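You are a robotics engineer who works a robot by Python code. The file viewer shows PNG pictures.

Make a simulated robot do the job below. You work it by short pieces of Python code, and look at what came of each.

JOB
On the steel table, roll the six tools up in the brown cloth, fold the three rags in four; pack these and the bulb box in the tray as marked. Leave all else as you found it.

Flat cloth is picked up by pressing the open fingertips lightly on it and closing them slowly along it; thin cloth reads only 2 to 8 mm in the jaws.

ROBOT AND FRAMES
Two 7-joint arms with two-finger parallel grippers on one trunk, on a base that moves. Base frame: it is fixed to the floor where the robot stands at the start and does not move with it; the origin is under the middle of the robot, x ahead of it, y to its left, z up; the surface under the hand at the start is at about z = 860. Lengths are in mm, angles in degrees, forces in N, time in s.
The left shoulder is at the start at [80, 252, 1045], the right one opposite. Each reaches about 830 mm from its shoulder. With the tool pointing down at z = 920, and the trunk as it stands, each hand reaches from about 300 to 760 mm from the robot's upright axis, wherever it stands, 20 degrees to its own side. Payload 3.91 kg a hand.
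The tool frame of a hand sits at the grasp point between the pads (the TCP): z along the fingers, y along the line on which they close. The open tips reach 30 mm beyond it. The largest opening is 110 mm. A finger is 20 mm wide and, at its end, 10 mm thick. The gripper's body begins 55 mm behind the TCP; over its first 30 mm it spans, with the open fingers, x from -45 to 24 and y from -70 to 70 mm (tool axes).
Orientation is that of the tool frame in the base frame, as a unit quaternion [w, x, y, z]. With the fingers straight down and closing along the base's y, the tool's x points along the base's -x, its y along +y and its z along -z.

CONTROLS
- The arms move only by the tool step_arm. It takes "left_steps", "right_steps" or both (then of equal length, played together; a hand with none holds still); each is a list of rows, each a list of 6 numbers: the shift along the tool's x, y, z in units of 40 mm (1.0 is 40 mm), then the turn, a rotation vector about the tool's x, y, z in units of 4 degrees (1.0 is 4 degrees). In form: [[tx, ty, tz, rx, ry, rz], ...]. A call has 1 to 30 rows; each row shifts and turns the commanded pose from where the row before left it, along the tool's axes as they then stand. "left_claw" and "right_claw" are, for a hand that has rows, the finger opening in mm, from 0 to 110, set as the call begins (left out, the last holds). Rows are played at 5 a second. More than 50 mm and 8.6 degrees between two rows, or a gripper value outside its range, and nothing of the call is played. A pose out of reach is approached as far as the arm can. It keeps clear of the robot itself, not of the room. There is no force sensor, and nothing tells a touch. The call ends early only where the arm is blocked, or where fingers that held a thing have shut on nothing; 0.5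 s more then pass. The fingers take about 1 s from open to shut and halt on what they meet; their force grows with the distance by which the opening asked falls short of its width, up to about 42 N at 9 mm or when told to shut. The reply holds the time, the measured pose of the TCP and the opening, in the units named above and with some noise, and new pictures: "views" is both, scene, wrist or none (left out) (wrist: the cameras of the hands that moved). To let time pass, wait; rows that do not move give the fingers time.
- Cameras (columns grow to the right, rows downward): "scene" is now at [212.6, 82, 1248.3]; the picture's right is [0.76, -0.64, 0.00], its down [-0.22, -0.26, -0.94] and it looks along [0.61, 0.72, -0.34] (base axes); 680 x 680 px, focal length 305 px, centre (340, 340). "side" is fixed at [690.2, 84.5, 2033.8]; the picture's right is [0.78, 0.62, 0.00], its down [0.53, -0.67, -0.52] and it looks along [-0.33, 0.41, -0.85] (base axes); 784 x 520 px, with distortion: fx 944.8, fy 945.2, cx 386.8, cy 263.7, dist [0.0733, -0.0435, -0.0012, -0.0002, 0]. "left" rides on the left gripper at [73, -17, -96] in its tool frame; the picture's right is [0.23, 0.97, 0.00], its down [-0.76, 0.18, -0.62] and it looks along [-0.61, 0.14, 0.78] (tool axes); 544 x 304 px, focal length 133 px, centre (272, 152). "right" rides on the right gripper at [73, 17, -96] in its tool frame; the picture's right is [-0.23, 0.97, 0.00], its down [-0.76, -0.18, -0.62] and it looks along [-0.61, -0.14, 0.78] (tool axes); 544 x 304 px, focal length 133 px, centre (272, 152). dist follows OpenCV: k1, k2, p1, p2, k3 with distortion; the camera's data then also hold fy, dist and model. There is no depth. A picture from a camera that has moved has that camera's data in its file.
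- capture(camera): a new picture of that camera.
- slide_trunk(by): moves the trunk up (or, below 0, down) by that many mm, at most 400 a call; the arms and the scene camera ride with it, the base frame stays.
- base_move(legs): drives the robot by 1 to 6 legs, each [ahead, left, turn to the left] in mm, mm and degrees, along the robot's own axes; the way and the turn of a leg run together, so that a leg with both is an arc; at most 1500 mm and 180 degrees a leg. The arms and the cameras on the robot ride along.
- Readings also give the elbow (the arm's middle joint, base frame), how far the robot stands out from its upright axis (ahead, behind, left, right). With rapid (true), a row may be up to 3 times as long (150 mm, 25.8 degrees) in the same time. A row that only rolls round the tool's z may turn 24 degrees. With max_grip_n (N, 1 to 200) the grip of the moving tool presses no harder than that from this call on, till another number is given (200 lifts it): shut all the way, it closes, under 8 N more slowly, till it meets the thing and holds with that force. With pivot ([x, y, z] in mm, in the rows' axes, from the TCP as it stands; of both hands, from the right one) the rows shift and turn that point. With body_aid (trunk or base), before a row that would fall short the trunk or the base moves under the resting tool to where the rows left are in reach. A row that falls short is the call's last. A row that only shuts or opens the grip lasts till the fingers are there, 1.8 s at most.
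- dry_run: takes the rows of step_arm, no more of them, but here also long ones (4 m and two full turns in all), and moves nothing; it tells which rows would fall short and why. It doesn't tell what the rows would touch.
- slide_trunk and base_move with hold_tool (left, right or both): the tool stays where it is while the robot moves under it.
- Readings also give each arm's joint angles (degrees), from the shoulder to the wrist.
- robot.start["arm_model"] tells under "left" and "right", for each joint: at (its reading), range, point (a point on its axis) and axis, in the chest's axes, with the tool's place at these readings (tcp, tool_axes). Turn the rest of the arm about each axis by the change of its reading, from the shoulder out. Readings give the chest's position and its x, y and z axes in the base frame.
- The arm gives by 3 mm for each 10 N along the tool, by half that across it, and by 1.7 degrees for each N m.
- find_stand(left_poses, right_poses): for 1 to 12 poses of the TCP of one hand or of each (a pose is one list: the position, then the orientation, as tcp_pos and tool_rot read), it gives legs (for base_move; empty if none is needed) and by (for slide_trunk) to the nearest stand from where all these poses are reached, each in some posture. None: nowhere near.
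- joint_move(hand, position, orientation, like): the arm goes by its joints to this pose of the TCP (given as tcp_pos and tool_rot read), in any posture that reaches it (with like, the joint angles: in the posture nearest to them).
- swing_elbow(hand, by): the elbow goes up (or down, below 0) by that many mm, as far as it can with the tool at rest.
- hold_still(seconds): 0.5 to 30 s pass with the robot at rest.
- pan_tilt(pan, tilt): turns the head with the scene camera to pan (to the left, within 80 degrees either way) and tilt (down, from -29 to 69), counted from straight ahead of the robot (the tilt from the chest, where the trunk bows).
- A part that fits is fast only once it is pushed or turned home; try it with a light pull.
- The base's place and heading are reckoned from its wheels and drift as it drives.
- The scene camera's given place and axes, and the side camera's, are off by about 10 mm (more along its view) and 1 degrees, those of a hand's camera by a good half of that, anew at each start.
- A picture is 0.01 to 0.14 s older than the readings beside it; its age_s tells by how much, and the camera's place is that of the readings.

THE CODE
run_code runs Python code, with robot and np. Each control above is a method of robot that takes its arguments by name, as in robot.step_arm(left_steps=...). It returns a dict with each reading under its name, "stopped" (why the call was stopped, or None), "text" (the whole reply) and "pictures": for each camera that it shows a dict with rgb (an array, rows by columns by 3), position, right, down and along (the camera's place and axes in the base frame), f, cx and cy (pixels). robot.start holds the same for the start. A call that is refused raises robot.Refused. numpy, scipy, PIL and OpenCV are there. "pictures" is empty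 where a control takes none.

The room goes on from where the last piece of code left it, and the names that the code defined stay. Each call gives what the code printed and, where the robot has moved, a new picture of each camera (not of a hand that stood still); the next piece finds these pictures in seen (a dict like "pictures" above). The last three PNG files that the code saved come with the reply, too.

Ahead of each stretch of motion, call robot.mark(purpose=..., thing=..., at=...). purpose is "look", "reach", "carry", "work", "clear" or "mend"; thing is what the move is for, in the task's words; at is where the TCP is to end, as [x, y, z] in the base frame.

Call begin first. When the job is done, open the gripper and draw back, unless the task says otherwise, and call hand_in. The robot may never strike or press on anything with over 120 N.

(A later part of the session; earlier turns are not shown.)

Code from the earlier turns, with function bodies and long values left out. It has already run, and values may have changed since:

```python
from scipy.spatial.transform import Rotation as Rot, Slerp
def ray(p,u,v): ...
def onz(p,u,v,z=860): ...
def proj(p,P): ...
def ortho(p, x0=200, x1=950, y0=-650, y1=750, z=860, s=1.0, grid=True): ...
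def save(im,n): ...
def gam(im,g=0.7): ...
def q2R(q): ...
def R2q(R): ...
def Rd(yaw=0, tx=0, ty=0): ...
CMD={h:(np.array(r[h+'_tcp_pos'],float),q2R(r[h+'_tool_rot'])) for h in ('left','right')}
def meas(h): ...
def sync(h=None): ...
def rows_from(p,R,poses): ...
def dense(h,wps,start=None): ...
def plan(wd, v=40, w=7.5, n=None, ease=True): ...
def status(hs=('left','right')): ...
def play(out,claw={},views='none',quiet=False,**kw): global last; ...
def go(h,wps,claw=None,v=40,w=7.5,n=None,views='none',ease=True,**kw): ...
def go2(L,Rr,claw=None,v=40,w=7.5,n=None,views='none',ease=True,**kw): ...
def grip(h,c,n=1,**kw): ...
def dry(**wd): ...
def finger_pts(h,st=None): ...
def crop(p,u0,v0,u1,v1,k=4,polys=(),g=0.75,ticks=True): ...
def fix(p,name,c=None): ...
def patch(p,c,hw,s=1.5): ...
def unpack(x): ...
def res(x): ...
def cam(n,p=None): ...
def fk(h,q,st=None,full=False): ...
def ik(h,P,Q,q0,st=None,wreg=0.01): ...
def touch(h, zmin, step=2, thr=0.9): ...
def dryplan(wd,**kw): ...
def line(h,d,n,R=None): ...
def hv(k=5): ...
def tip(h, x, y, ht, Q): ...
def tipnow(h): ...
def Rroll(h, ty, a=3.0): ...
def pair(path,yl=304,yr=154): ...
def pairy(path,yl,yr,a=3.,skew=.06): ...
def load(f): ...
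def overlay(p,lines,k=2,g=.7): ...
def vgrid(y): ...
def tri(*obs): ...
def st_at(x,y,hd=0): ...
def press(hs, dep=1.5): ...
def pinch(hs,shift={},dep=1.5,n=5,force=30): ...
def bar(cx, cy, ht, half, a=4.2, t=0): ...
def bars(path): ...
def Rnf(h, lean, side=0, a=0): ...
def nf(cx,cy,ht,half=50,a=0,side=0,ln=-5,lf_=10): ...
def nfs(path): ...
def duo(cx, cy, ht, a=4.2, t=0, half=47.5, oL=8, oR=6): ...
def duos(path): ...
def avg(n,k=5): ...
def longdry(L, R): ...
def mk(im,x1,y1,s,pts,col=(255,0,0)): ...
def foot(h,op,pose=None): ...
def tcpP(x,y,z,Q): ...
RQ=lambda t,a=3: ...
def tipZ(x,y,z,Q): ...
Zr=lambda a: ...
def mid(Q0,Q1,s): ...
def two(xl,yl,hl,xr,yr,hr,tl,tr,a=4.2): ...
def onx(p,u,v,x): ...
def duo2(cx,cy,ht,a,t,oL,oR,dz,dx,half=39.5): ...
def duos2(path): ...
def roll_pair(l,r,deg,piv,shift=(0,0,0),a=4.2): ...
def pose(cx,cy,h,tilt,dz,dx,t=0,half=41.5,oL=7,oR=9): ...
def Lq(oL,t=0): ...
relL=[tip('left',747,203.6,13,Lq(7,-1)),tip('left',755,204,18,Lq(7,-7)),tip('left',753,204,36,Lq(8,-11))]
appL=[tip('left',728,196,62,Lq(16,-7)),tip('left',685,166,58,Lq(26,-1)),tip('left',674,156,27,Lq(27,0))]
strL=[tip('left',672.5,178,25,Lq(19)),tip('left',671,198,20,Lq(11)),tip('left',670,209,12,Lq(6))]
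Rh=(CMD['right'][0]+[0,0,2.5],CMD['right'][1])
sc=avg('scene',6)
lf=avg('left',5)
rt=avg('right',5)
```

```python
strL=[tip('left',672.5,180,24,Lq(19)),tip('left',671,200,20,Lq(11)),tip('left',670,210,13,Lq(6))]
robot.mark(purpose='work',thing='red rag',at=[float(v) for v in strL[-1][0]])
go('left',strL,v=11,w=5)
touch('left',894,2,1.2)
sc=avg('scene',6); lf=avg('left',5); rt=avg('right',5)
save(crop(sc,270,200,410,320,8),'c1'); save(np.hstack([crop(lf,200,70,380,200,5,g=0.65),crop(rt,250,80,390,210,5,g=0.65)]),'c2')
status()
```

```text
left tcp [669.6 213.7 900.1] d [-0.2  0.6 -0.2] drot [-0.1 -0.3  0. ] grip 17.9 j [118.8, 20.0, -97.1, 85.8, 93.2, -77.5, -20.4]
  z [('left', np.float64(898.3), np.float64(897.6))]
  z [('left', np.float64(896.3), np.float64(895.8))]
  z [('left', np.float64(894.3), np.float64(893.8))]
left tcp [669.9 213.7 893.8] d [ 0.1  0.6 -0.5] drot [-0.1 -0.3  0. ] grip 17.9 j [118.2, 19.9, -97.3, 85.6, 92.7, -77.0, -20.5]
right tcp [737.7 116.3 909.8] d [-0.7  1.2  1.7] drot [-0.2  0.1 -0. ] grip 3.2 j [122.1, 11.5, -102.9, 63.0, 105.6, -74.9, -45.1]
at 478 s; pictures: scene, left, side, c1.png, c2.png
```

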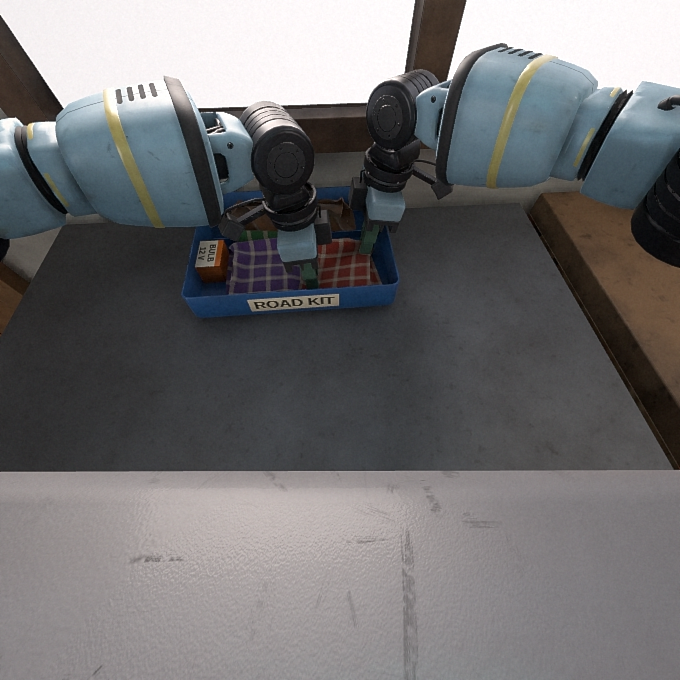

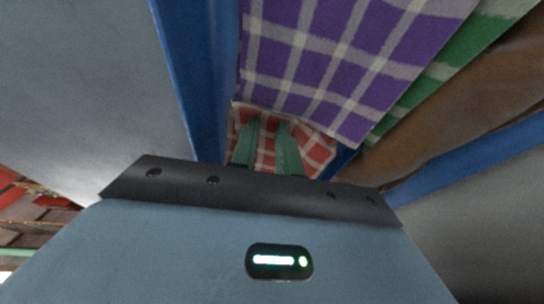

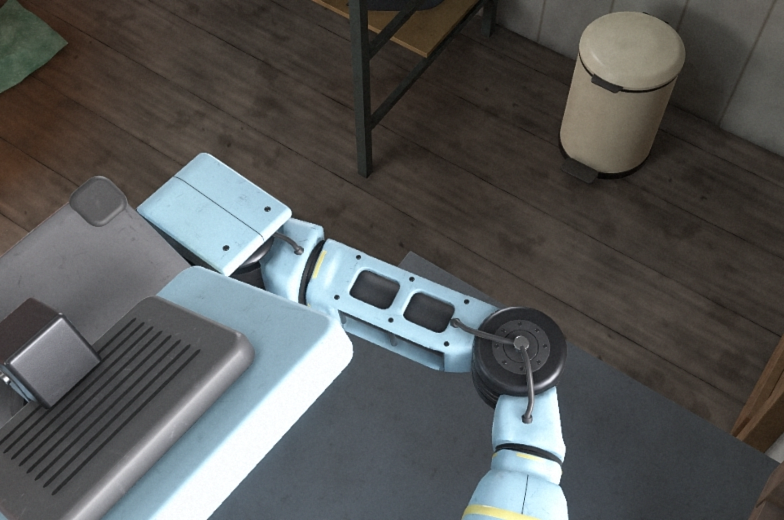

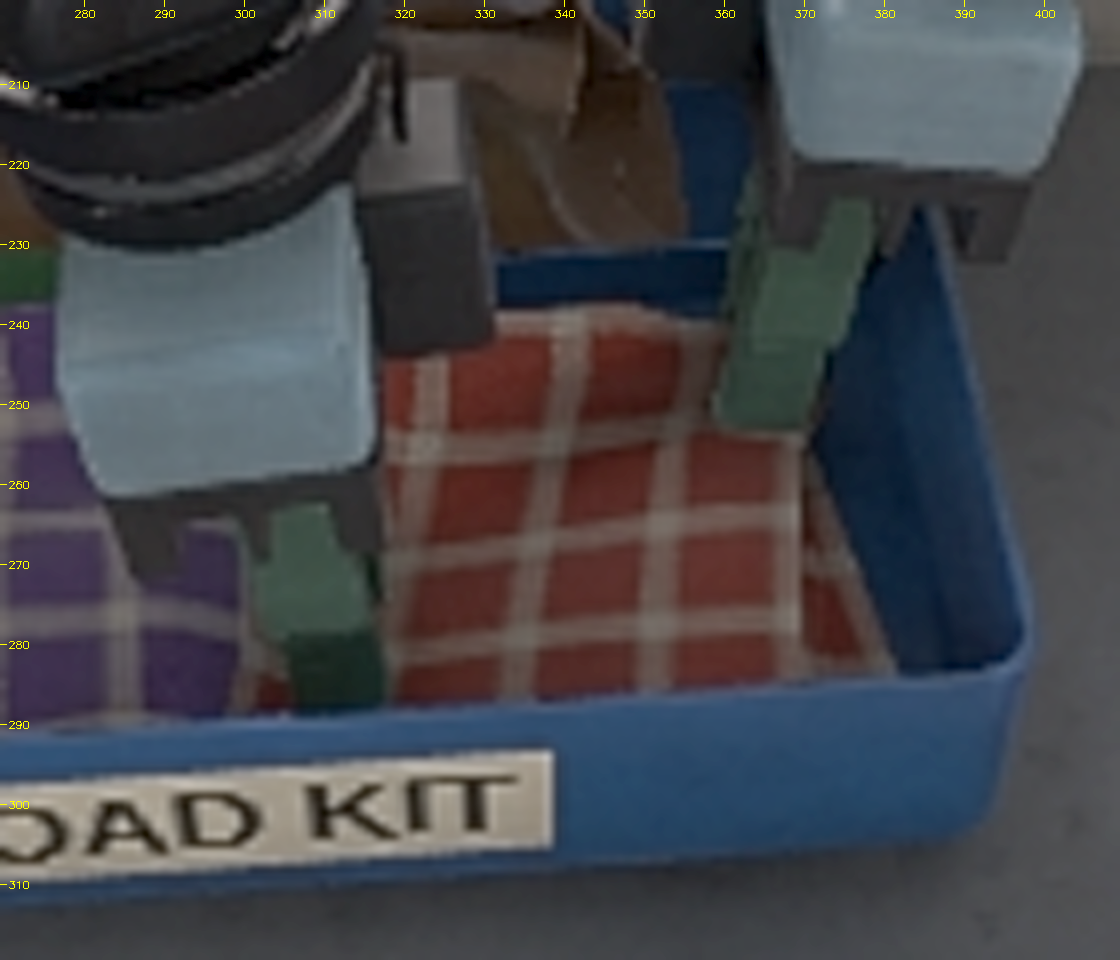

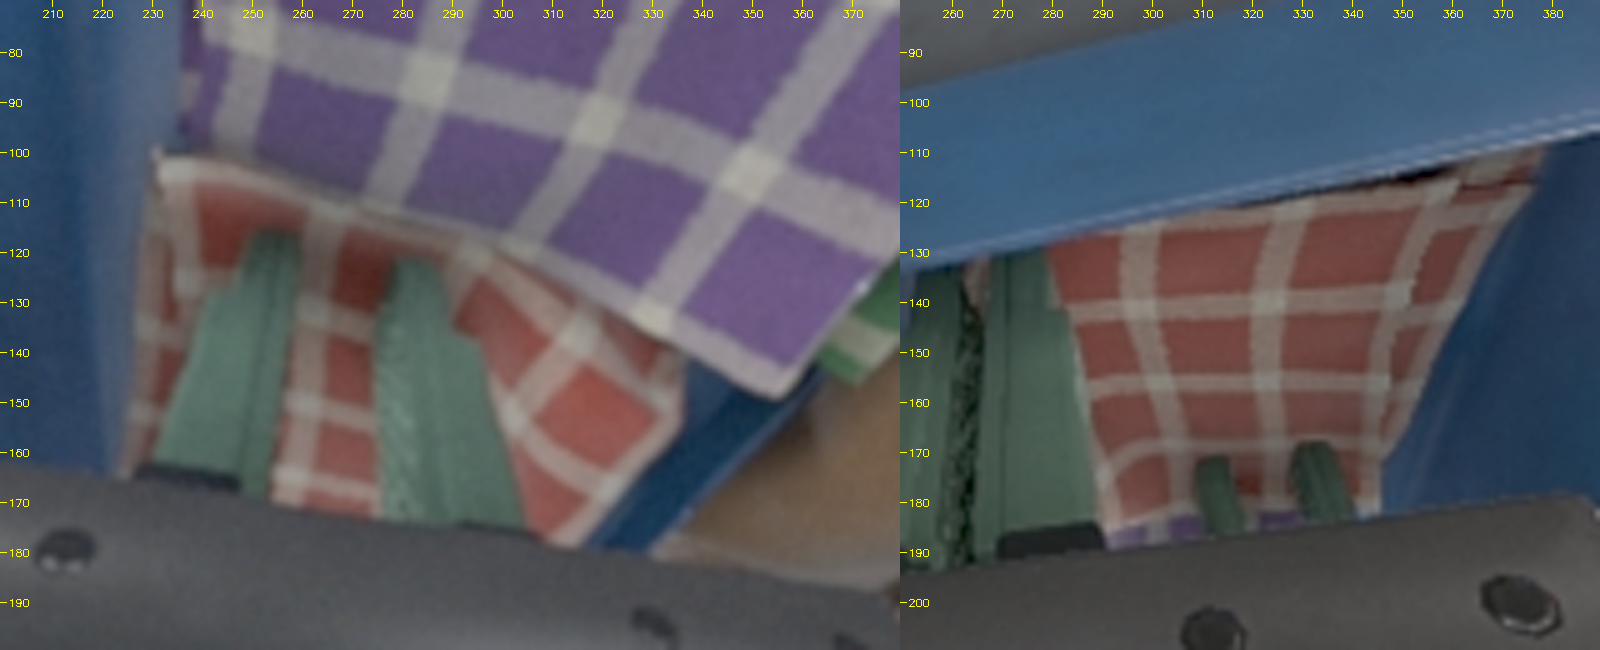

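```python
def Rq(oR,t=0): return Zr(4.2)*Rot.from_euler('y',t,degrees=True)*Rot.from_euler('x',oR,degrees=True)*Rd(90)
print(tipnow('right'),tipnow('left'))
relR=[tip('right',741,120.5,18,Rq(9,-2)),tip('right',750,121,27,Rq(9,-7)),tip('right',757,122,38,Rq(8,-11)),tip('right',754,122,54,Rq(8,-13))]
Lh=(CMD['left'][0]-[0,0,2],CMD['left'][1])
robot.mark(purpose='clear',thing='red rag',at=[float(v) for v in relR[-1][0]])
if dryplan({'left':[Lh]*4,'right':relR},v=10):
    go2([Lh]*4,relR,claw=(18,14),v=10)
sc=avg('scene',6); lf=avg('left',5); rt=avg('right',5)
save(crop(sc,270,200,410,320,8),'c1'); save(np.hstack([crop(lf,200,70,380,200,5,g=0.65),crop(rt,230,70,390,200,5,g=0.65)]),'c2')
```

```text
[737.32 120.9   16.16] [670.31 210.54   6.47]
dry: every row is in reach
left tcp [670.1 213.6 893.3] d [0.3 0.5 1. ] drot [-0.2 -0.2  0. ] grip 17.9 j [118.1, 19.9, -97.3, 85.6, 92.6, -76.9, -20.5]
right tcp [747.1 117.9 947.1] d [-0.5  0.6  0.2] drot [-0.2  0.2  0. ] grip 14.3 j [127.2, 15.5, -103.7, 74.5, 95.9, -67.8, -36.5]
at 480 s; pictures: scene, right, side, c1.png, c2.png
```

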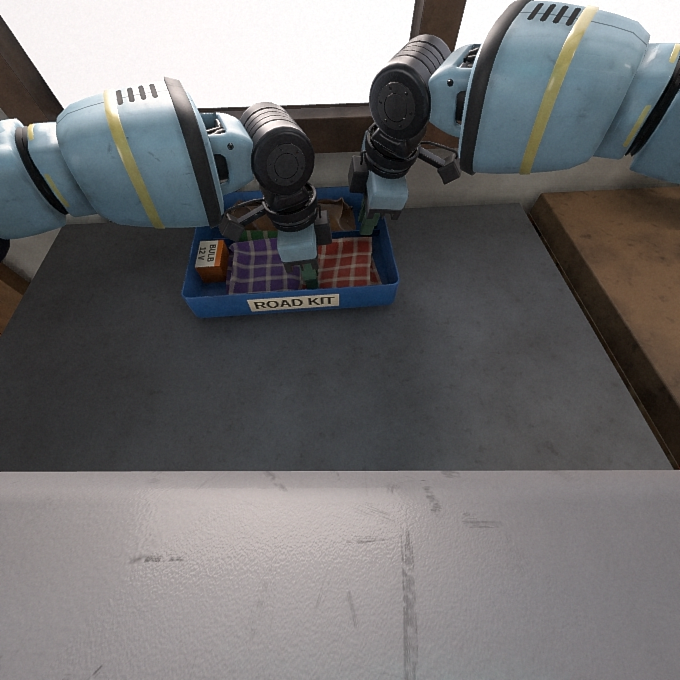

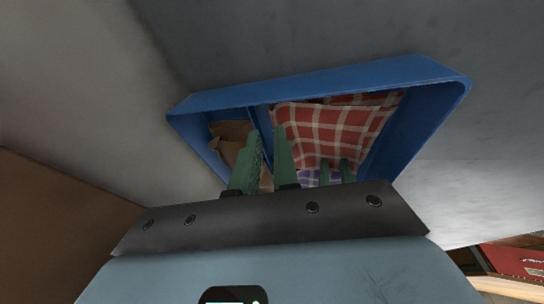

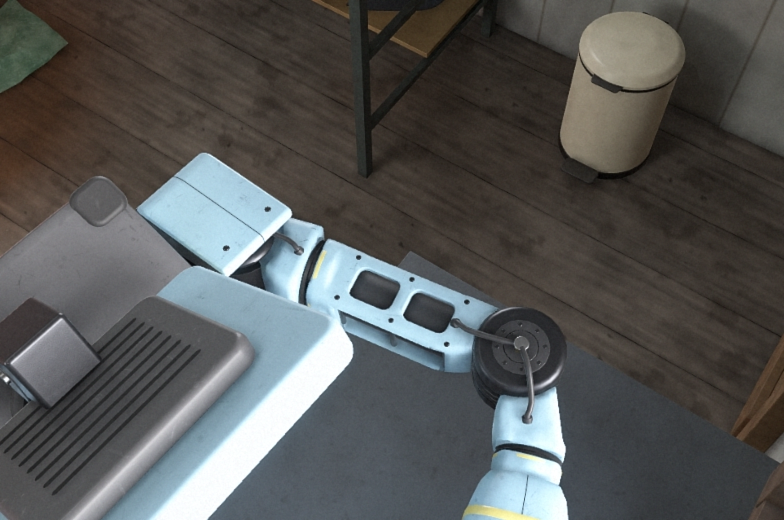

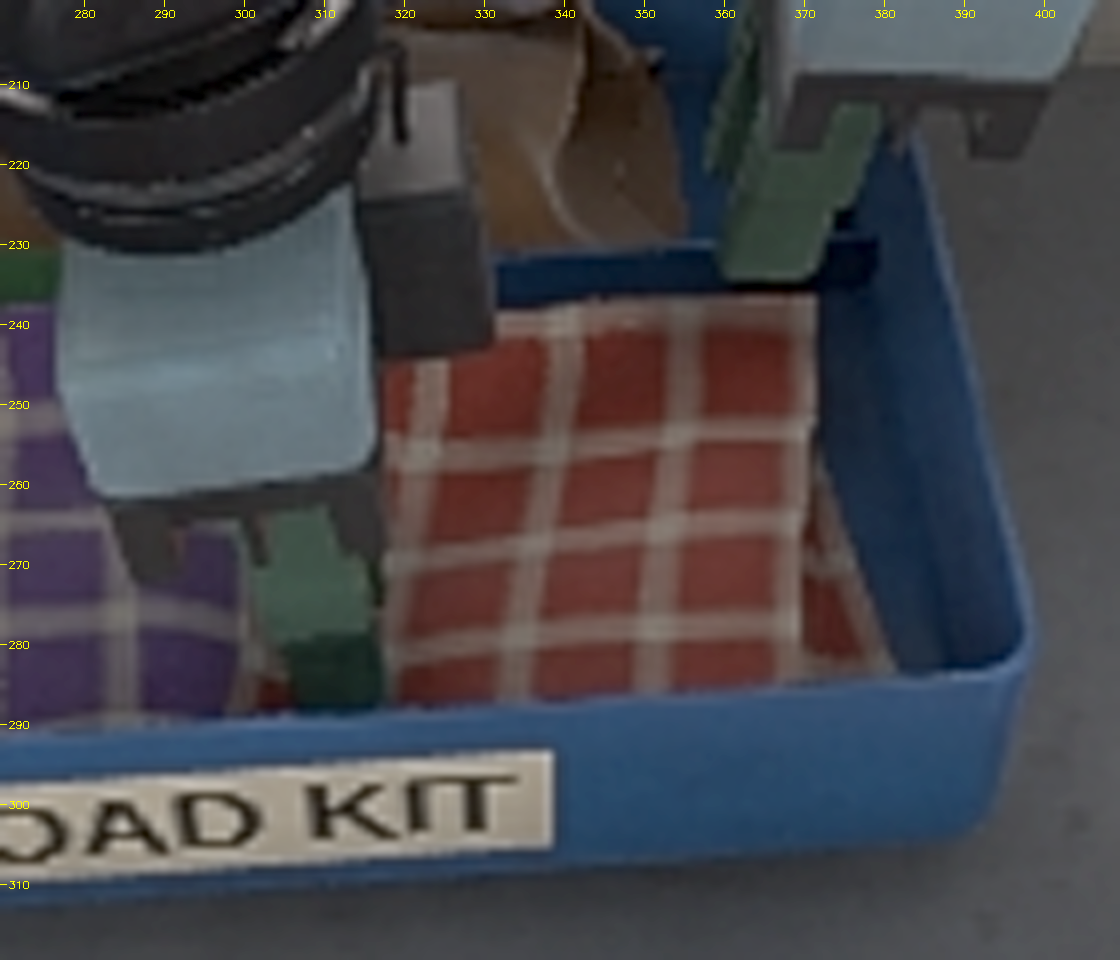

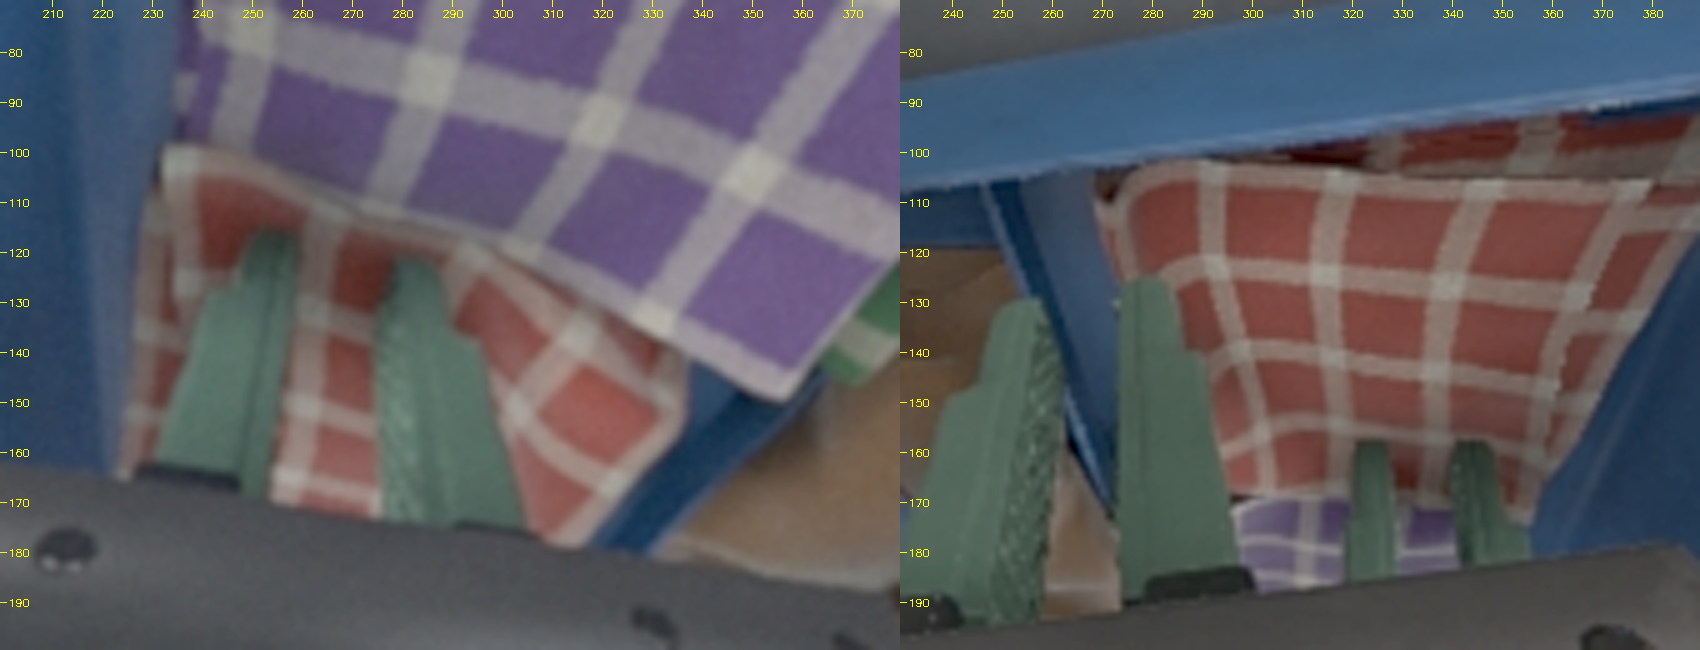

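```python
rt=avg('right',14)
save(crop(rt,320,75,420,145,12,g=0.55),'c1')
save(gam(ortho(rt,600,790,60,250,z=869,s=5),0.6),'c2')
```

```text
at 480 s; pictures: c1.png, c2.png
```

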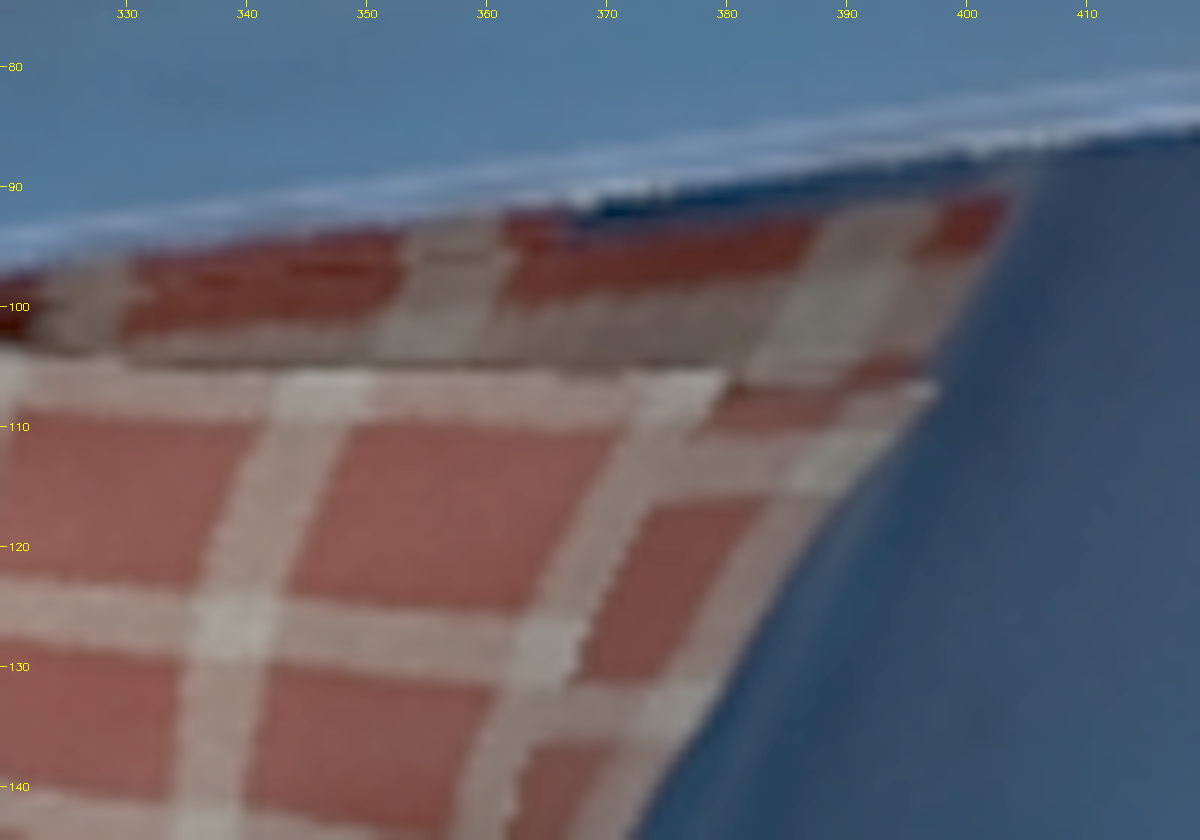

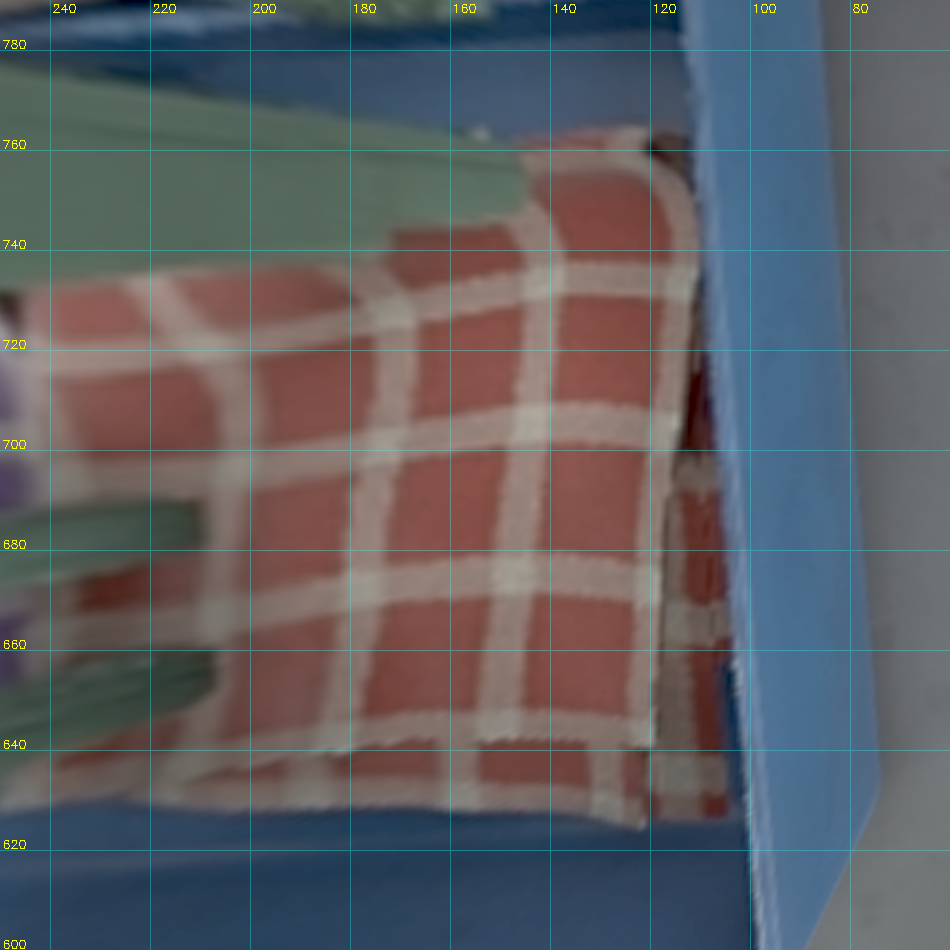

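```python
sc=avg('scene',10)
save(crop(rt,255,90,345,175,10,g=0.55),'c1'); save(crop(sc,315,225,395,295,13,g=0.6),'c2')
for nm,a,b in [('s4 hem',(369.5,238),(276.5,108)),('s3 hem',(369,253),(292,103.5)),('s2 hem',(368,264.5),(317,105.5)),('s1 hem',(367.5,277.5),(346.5,107)),('s3 s7',(354.5,254),(292.5,123)),('s2 s7',(353,265),(315.5,125)),('s3 s6',(339,255),(297,139)),('s3 s5',(322,256),(302.5,154.5)),('s1 s5',(318,281),(337,158))]:
    print(nm,tri((sc,*a),(rt,*b)))
```

```text
s4 hem (array([749.16, 108.03, 890.43]), [array([0.7, 0.8]), array([-0.9,  1.5])])
s3 hem (array([732.63, 110.12, 873.05]), [array([-0.4, -0.4]), array([ 0.4, -0.7])])
s2 hem (array([704.55, 113.49, 873.  ]), [array([-0.5, -0.4]), array([ 0.6, -0.9])])
s1 hem (array([673.77, 116.  , 873.55]), [array([-0.6, -0.4]), array([ 0.8, -1.1])])
s3 s7 (array([732.45, 137.14, 871.97]), [array([-0.7, -0.9]), array([ 0.9, -1.3])])
s2 s7 (array([703.72, 140.26, 872.92]), [array([-0.5, -0.6]), array([ 0.6, -0.9])])
s3 s6 (array([727.31, 164.84, 873.57]), [array([-0.3, -0.5]), array([ 0.4, -0.6])])
s3 s5 (array([719.39, 194.67, 877.75]), [array([-0., -0.]), array([ 0., -0.])])
s1 s5 (array([666.68, 201.35, 873.51]), [array([-0.6, -0.8]), array([ 0.7, -0.9])])
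at 480 s; pictures: c1.png, c2.png
```

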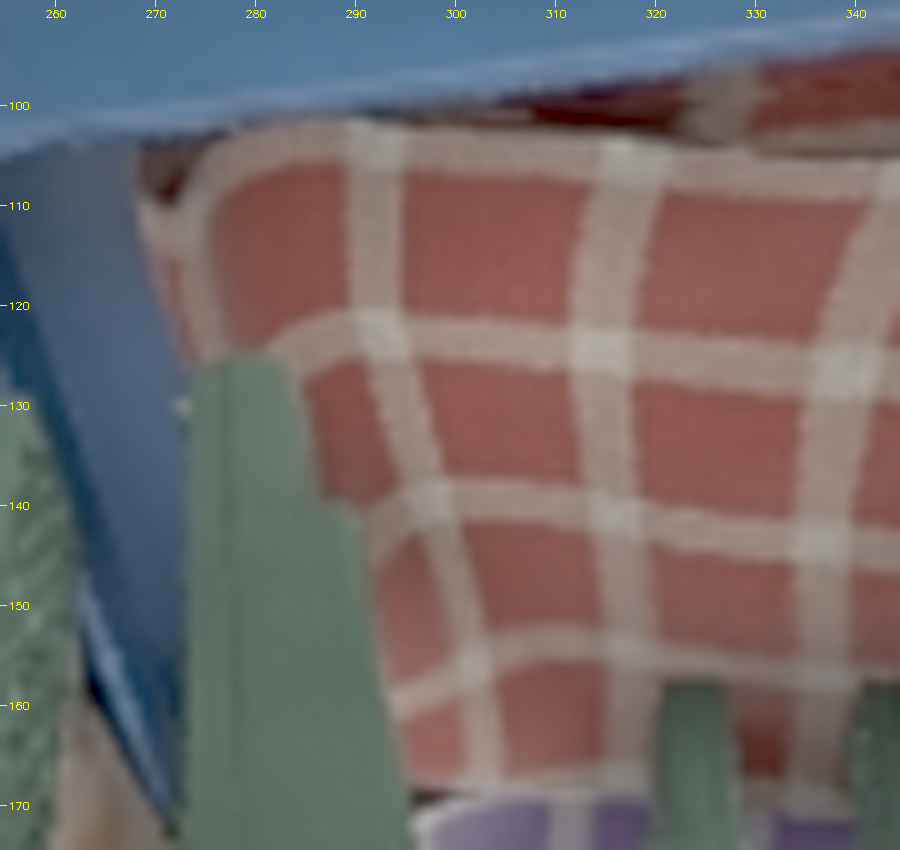

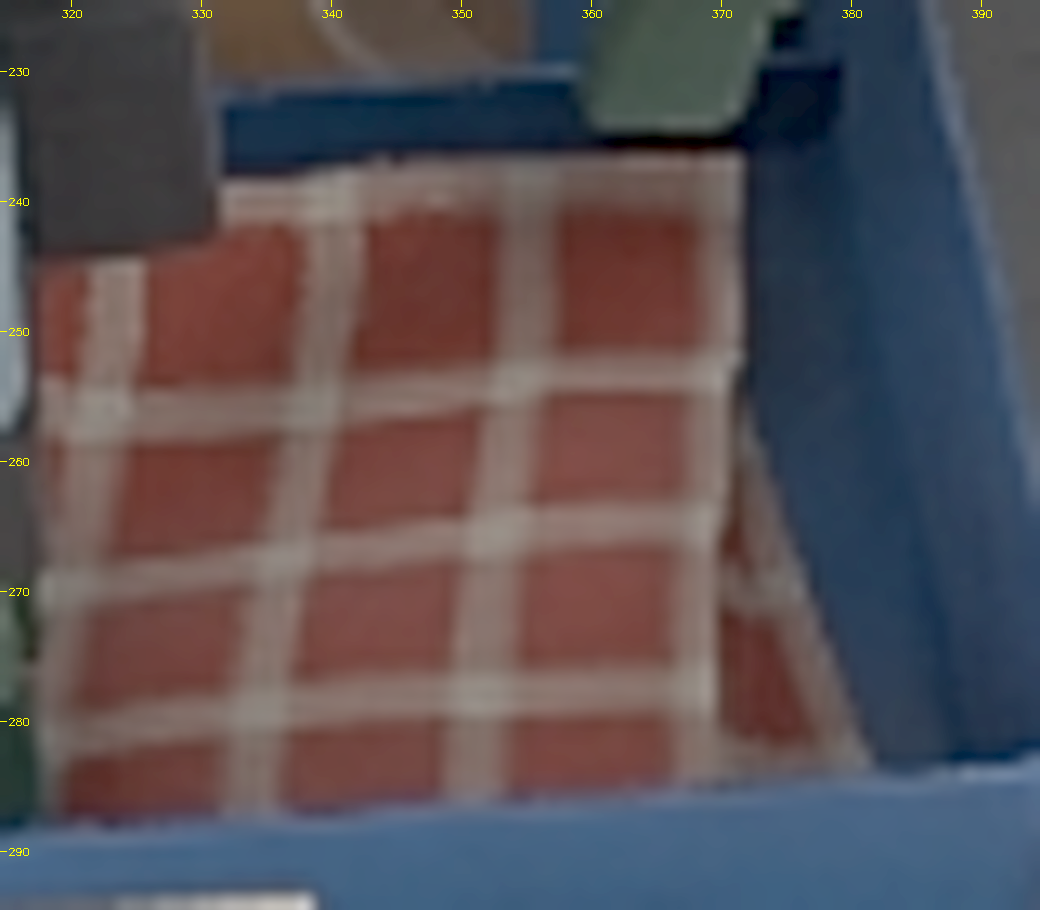

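```python
Lw=[tip('left',670,211,40,Lq(6)),tip('left',664,222,80,Lq(6)),tip('left',640,262,115,Lq(4)),tip('left',600,310,130,Lq(2))]
Rw=[tip('right',752,130,54,Rq(9,-12)),tip('right',748,146,48,Rq(8,-10)),tip('right',749,153,34,Rq(4,-8)),tip('right',754,154,15,Rq(1,-6))]
robot.mark(purpose='work',thing='red rag',at=[float(v) for v in Rw[-1][0]])
if dryplan({'left':Lw,'right':Rw},v=22):
    go2(Lw,Rw,claw=(18,0),v=22)
    touch('right',899,2,1.2)
sc=avg('scene',6); rt=avg('right',5)
save(crop(sc,270,200,410,320,8),'c1'); save(crop(rt,220,70,400,200,6,g=0.6),'c2')
```

```text
dry: every row is in reach
left tcp [ 600.   312.  1016.5] d [ 0.1  1.  -1. ] drot [-0.  -0.2 -0.1] grip 17.9 j [131.6, 38.1, -92.6, 107.8, 102.3, -90.3, -16.3]
right tcp [750.9 154.1 909.2] d [-0.   0.9  0.4] drot [ 0.2 -0.3  0.2] grip 0.7 j [123.4, 2.6, -106.1, 57.7, 99.1, -74.7, -40.3]
  z [('right', np.float64(906.8), np.float64(908.0))]
  z [('right', np.float64(904.8), np.float64(905.0))]
  z [('right', np.float64(902.8), np.float64(903.0))]
  z [('right', np.float64(900.8), np.float64(902.2))]
at 485 s; pictures: scene, right, left, side, c1.png, c2.png
```

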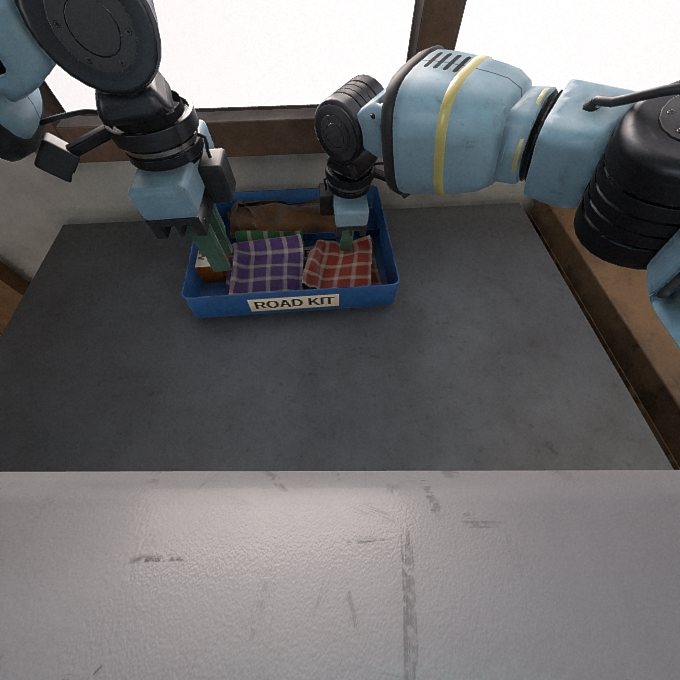

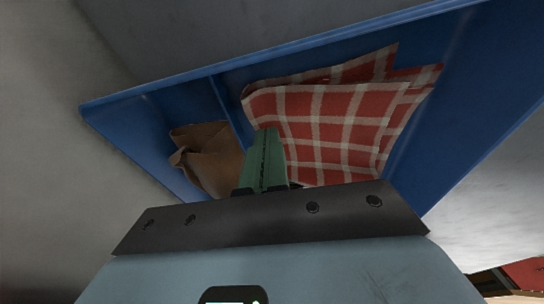

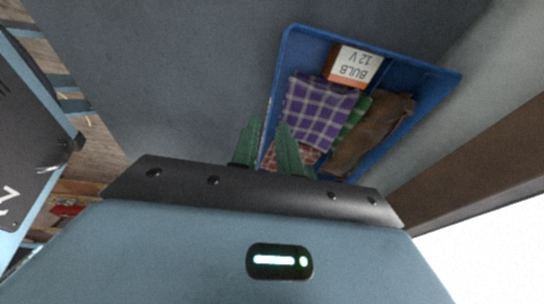

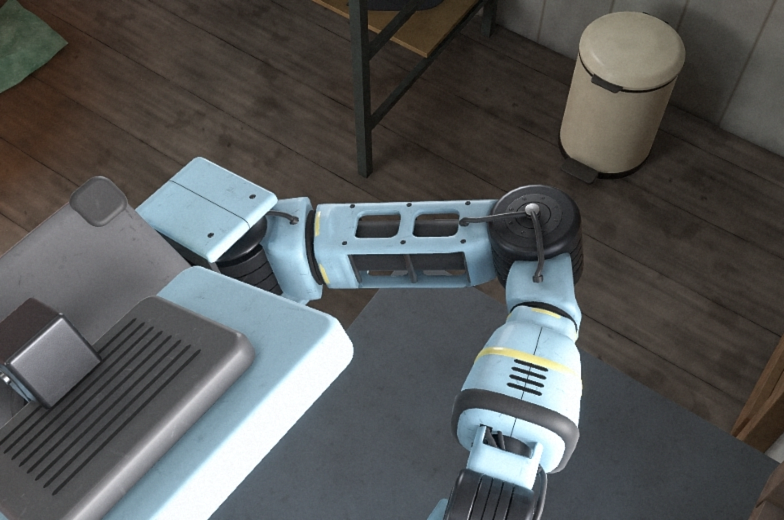

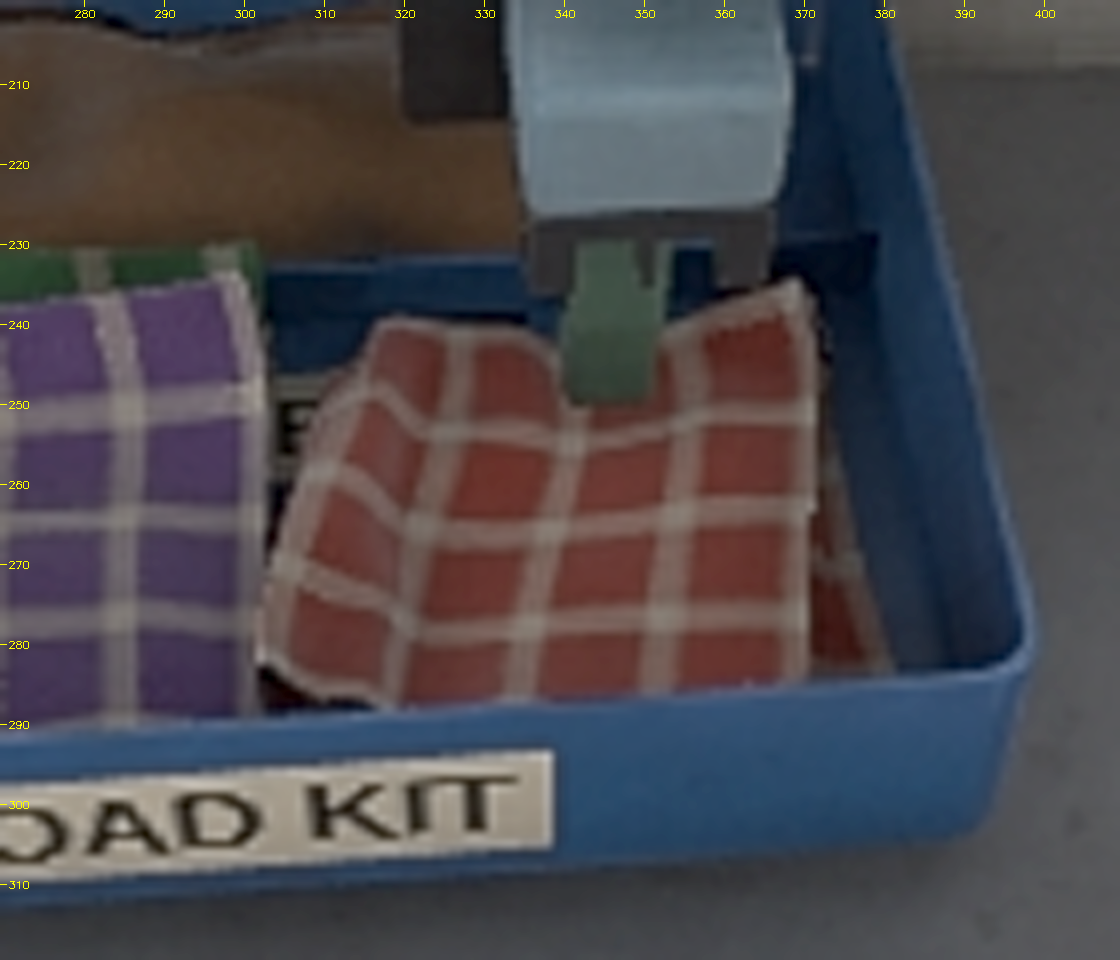

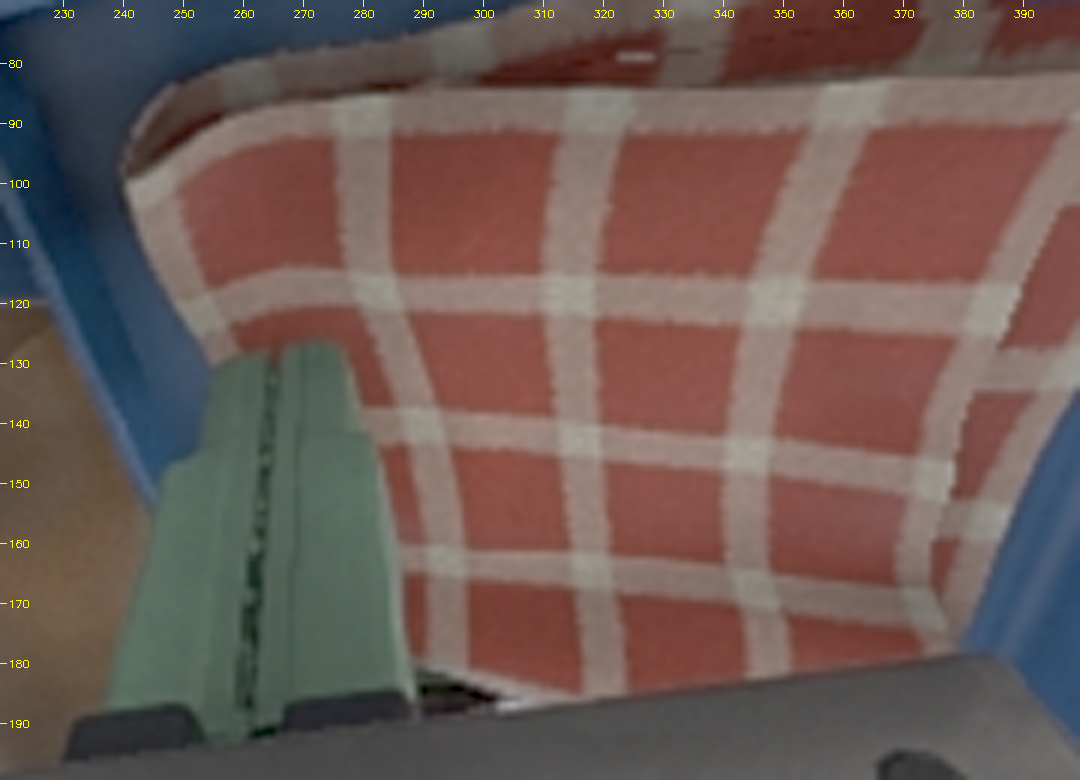

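```python
rt=avg('right',12); lf=avg('left',8); sc=avg('scene',8)
save(crop(rt,350,30,470,130,10,g=0.55),'c1')
save(gam(ortho(rt,600,790,60,250,z=869,s=5),0.6),'c2')
save(crop(lf,250,10,470,190,5.5,g=0.6),'c3')
```

```text
at 485 s; pictures: c1.png, c2.png, c3.png
```

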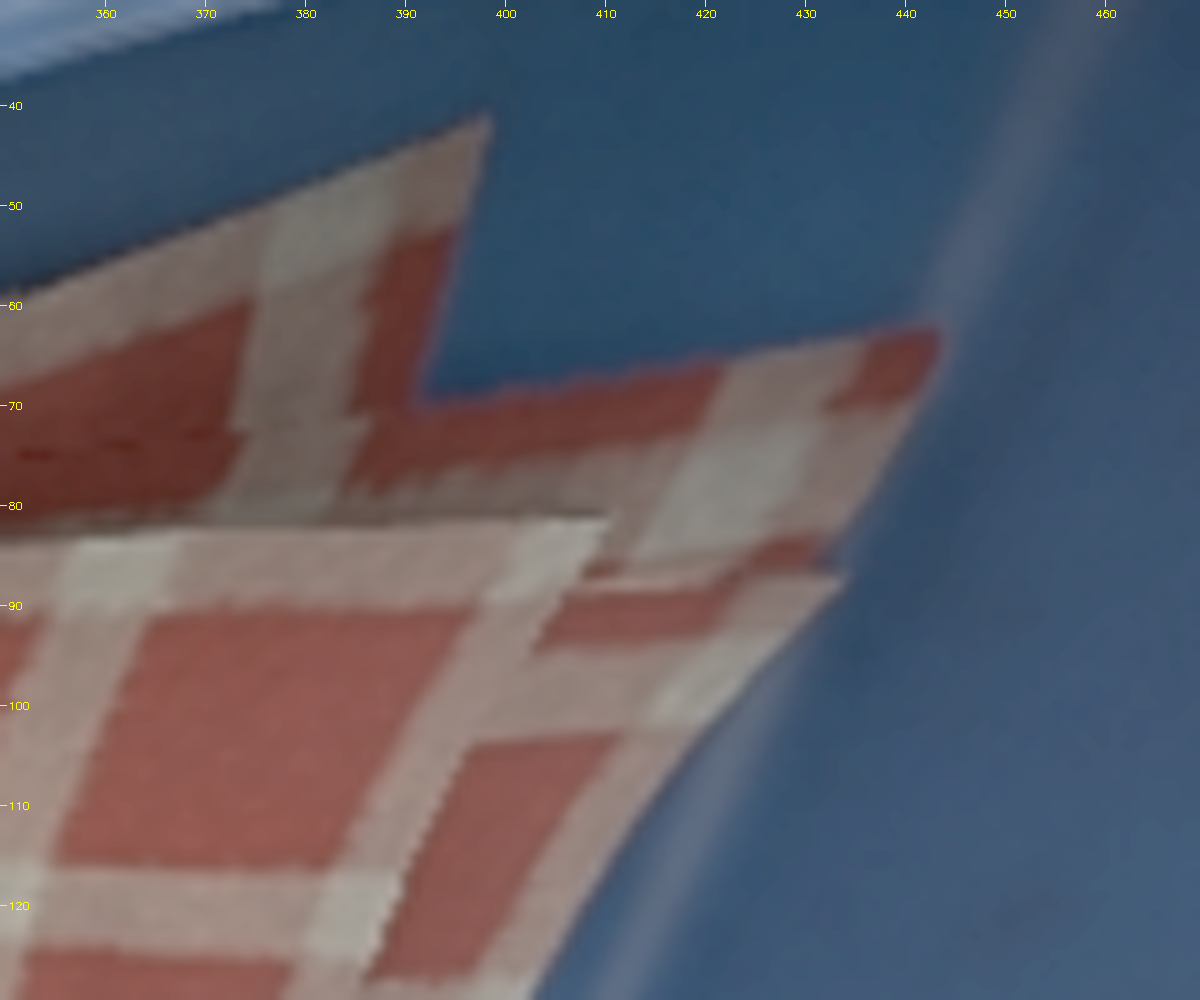

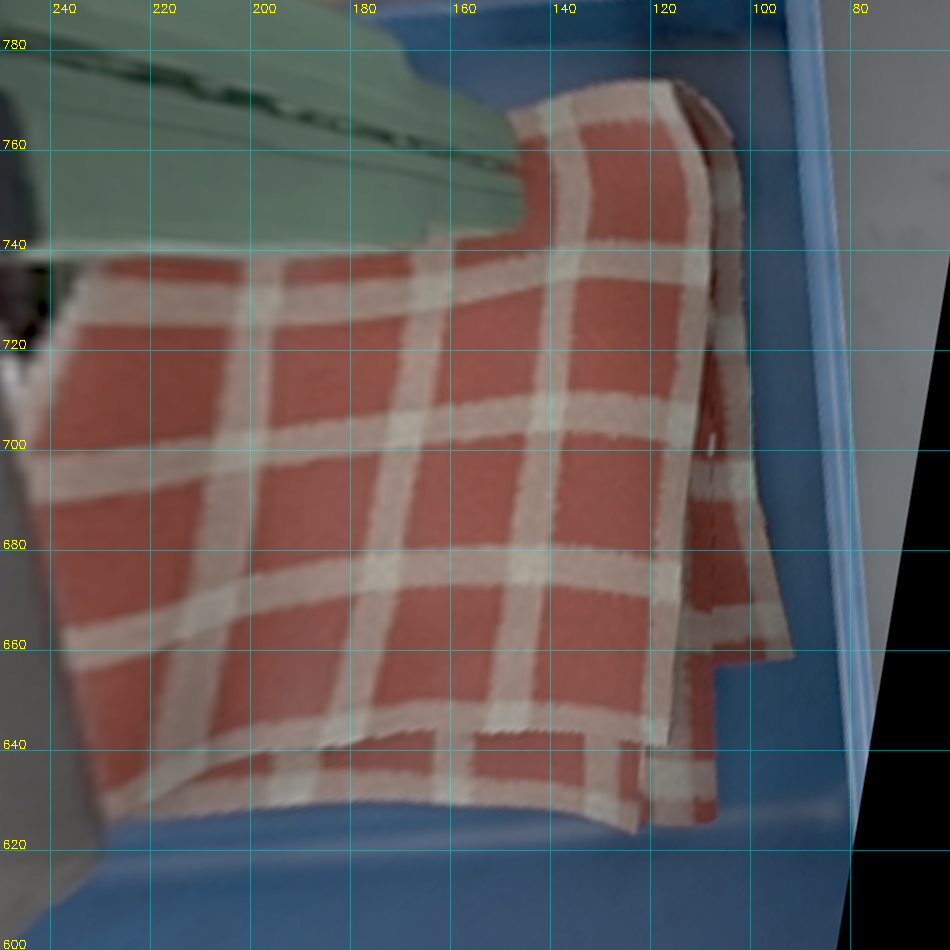

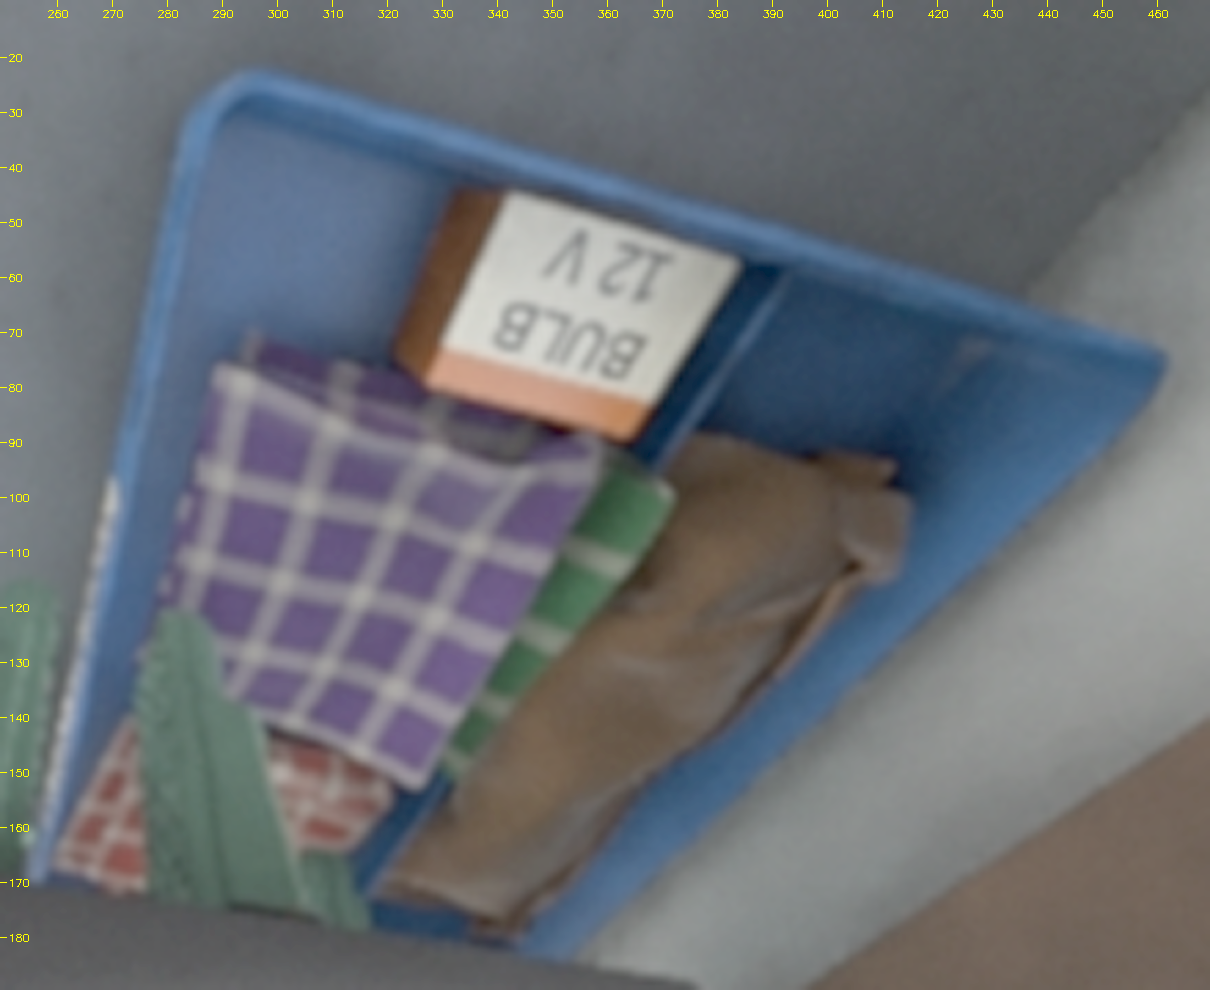

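```python
R1=[tip('right',753,154,30,Rq(1,-8)),tip('right',742,150,72,Rq(2,-11))]
R2=[tip('right',690,110,112,Rq(3,-8)),tip('right',600,30,140,Rq(3,-2)),tip('right',530,-40,150,Rq(2,0))]
L2=[tip('left',585,322,136,Lq(2)),tip('left',555,348,145,Lq(2)),tip('left',525,372,150,Lq(2))]
robot.mark(purpose='clear',thing='red rag',at=[float(v) for v in R2[-1][0]])
if dryplan({'left':[CMD['left']]*2+L2,'right':R1+R2},v=30):
    go('right',R1,v=24,ease=False)
    go2(L2,R2,claw=70,v=36)
sc=avg('scene',12)
save(crop(sc,170,175,410,330,5,g=0.65),'c1'); save(gam(ortho(sc,580,890,50,440,z=875,s=3),0.65),'c2')
status()
```

```text
dry: every row is in reach
right tcp [736.1 149.4 965.7] d [-0.3  0.9  0.3] drot [ 0.   0.1 -0.1] grip 0.7 j [130.6, 8.0, -105.1, 70.0, 98.2, -74.2, -33.4]
left tcp [ 525.4  373.9 1036.5] d [ 0.5  0.9 -1. ] drot [-0.1 -0.1 -0.1] grip 70.3 j [134.8, 53.3, -89.3, 124.9, 106.8, -93.7, -13.3]
right tcp [ 529.9  -39.5 1044.6] d [-0.2  1.5  0.6] drot [ 0.1 -0.2 -0.1] grip 70.5 j [146.1, 50.3, -101.5, 123.1, 111.2, -87.3, -23.2]
left tcp [ 525.4  373.9 1036.5] d [ 0.5  0.9 -1. ] drot [-0.1 -0.1 -0.1] grip 70.3 j [134.8, 53.3, -89.3, 124.9, 106.8, -93.7, -13.3]
right tcp [ 529.9  -39.5 1044.6] d [-0.2  1.5  0.6] drot [ 0.1 -0.2 -0.1] grip 70.5 j [146.1, 50.3, -101.5, 123.1, 111.2, -87.3, -23.2]
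at 488 s; pictures: scene, right, left, side, c1.png, c2.png
```

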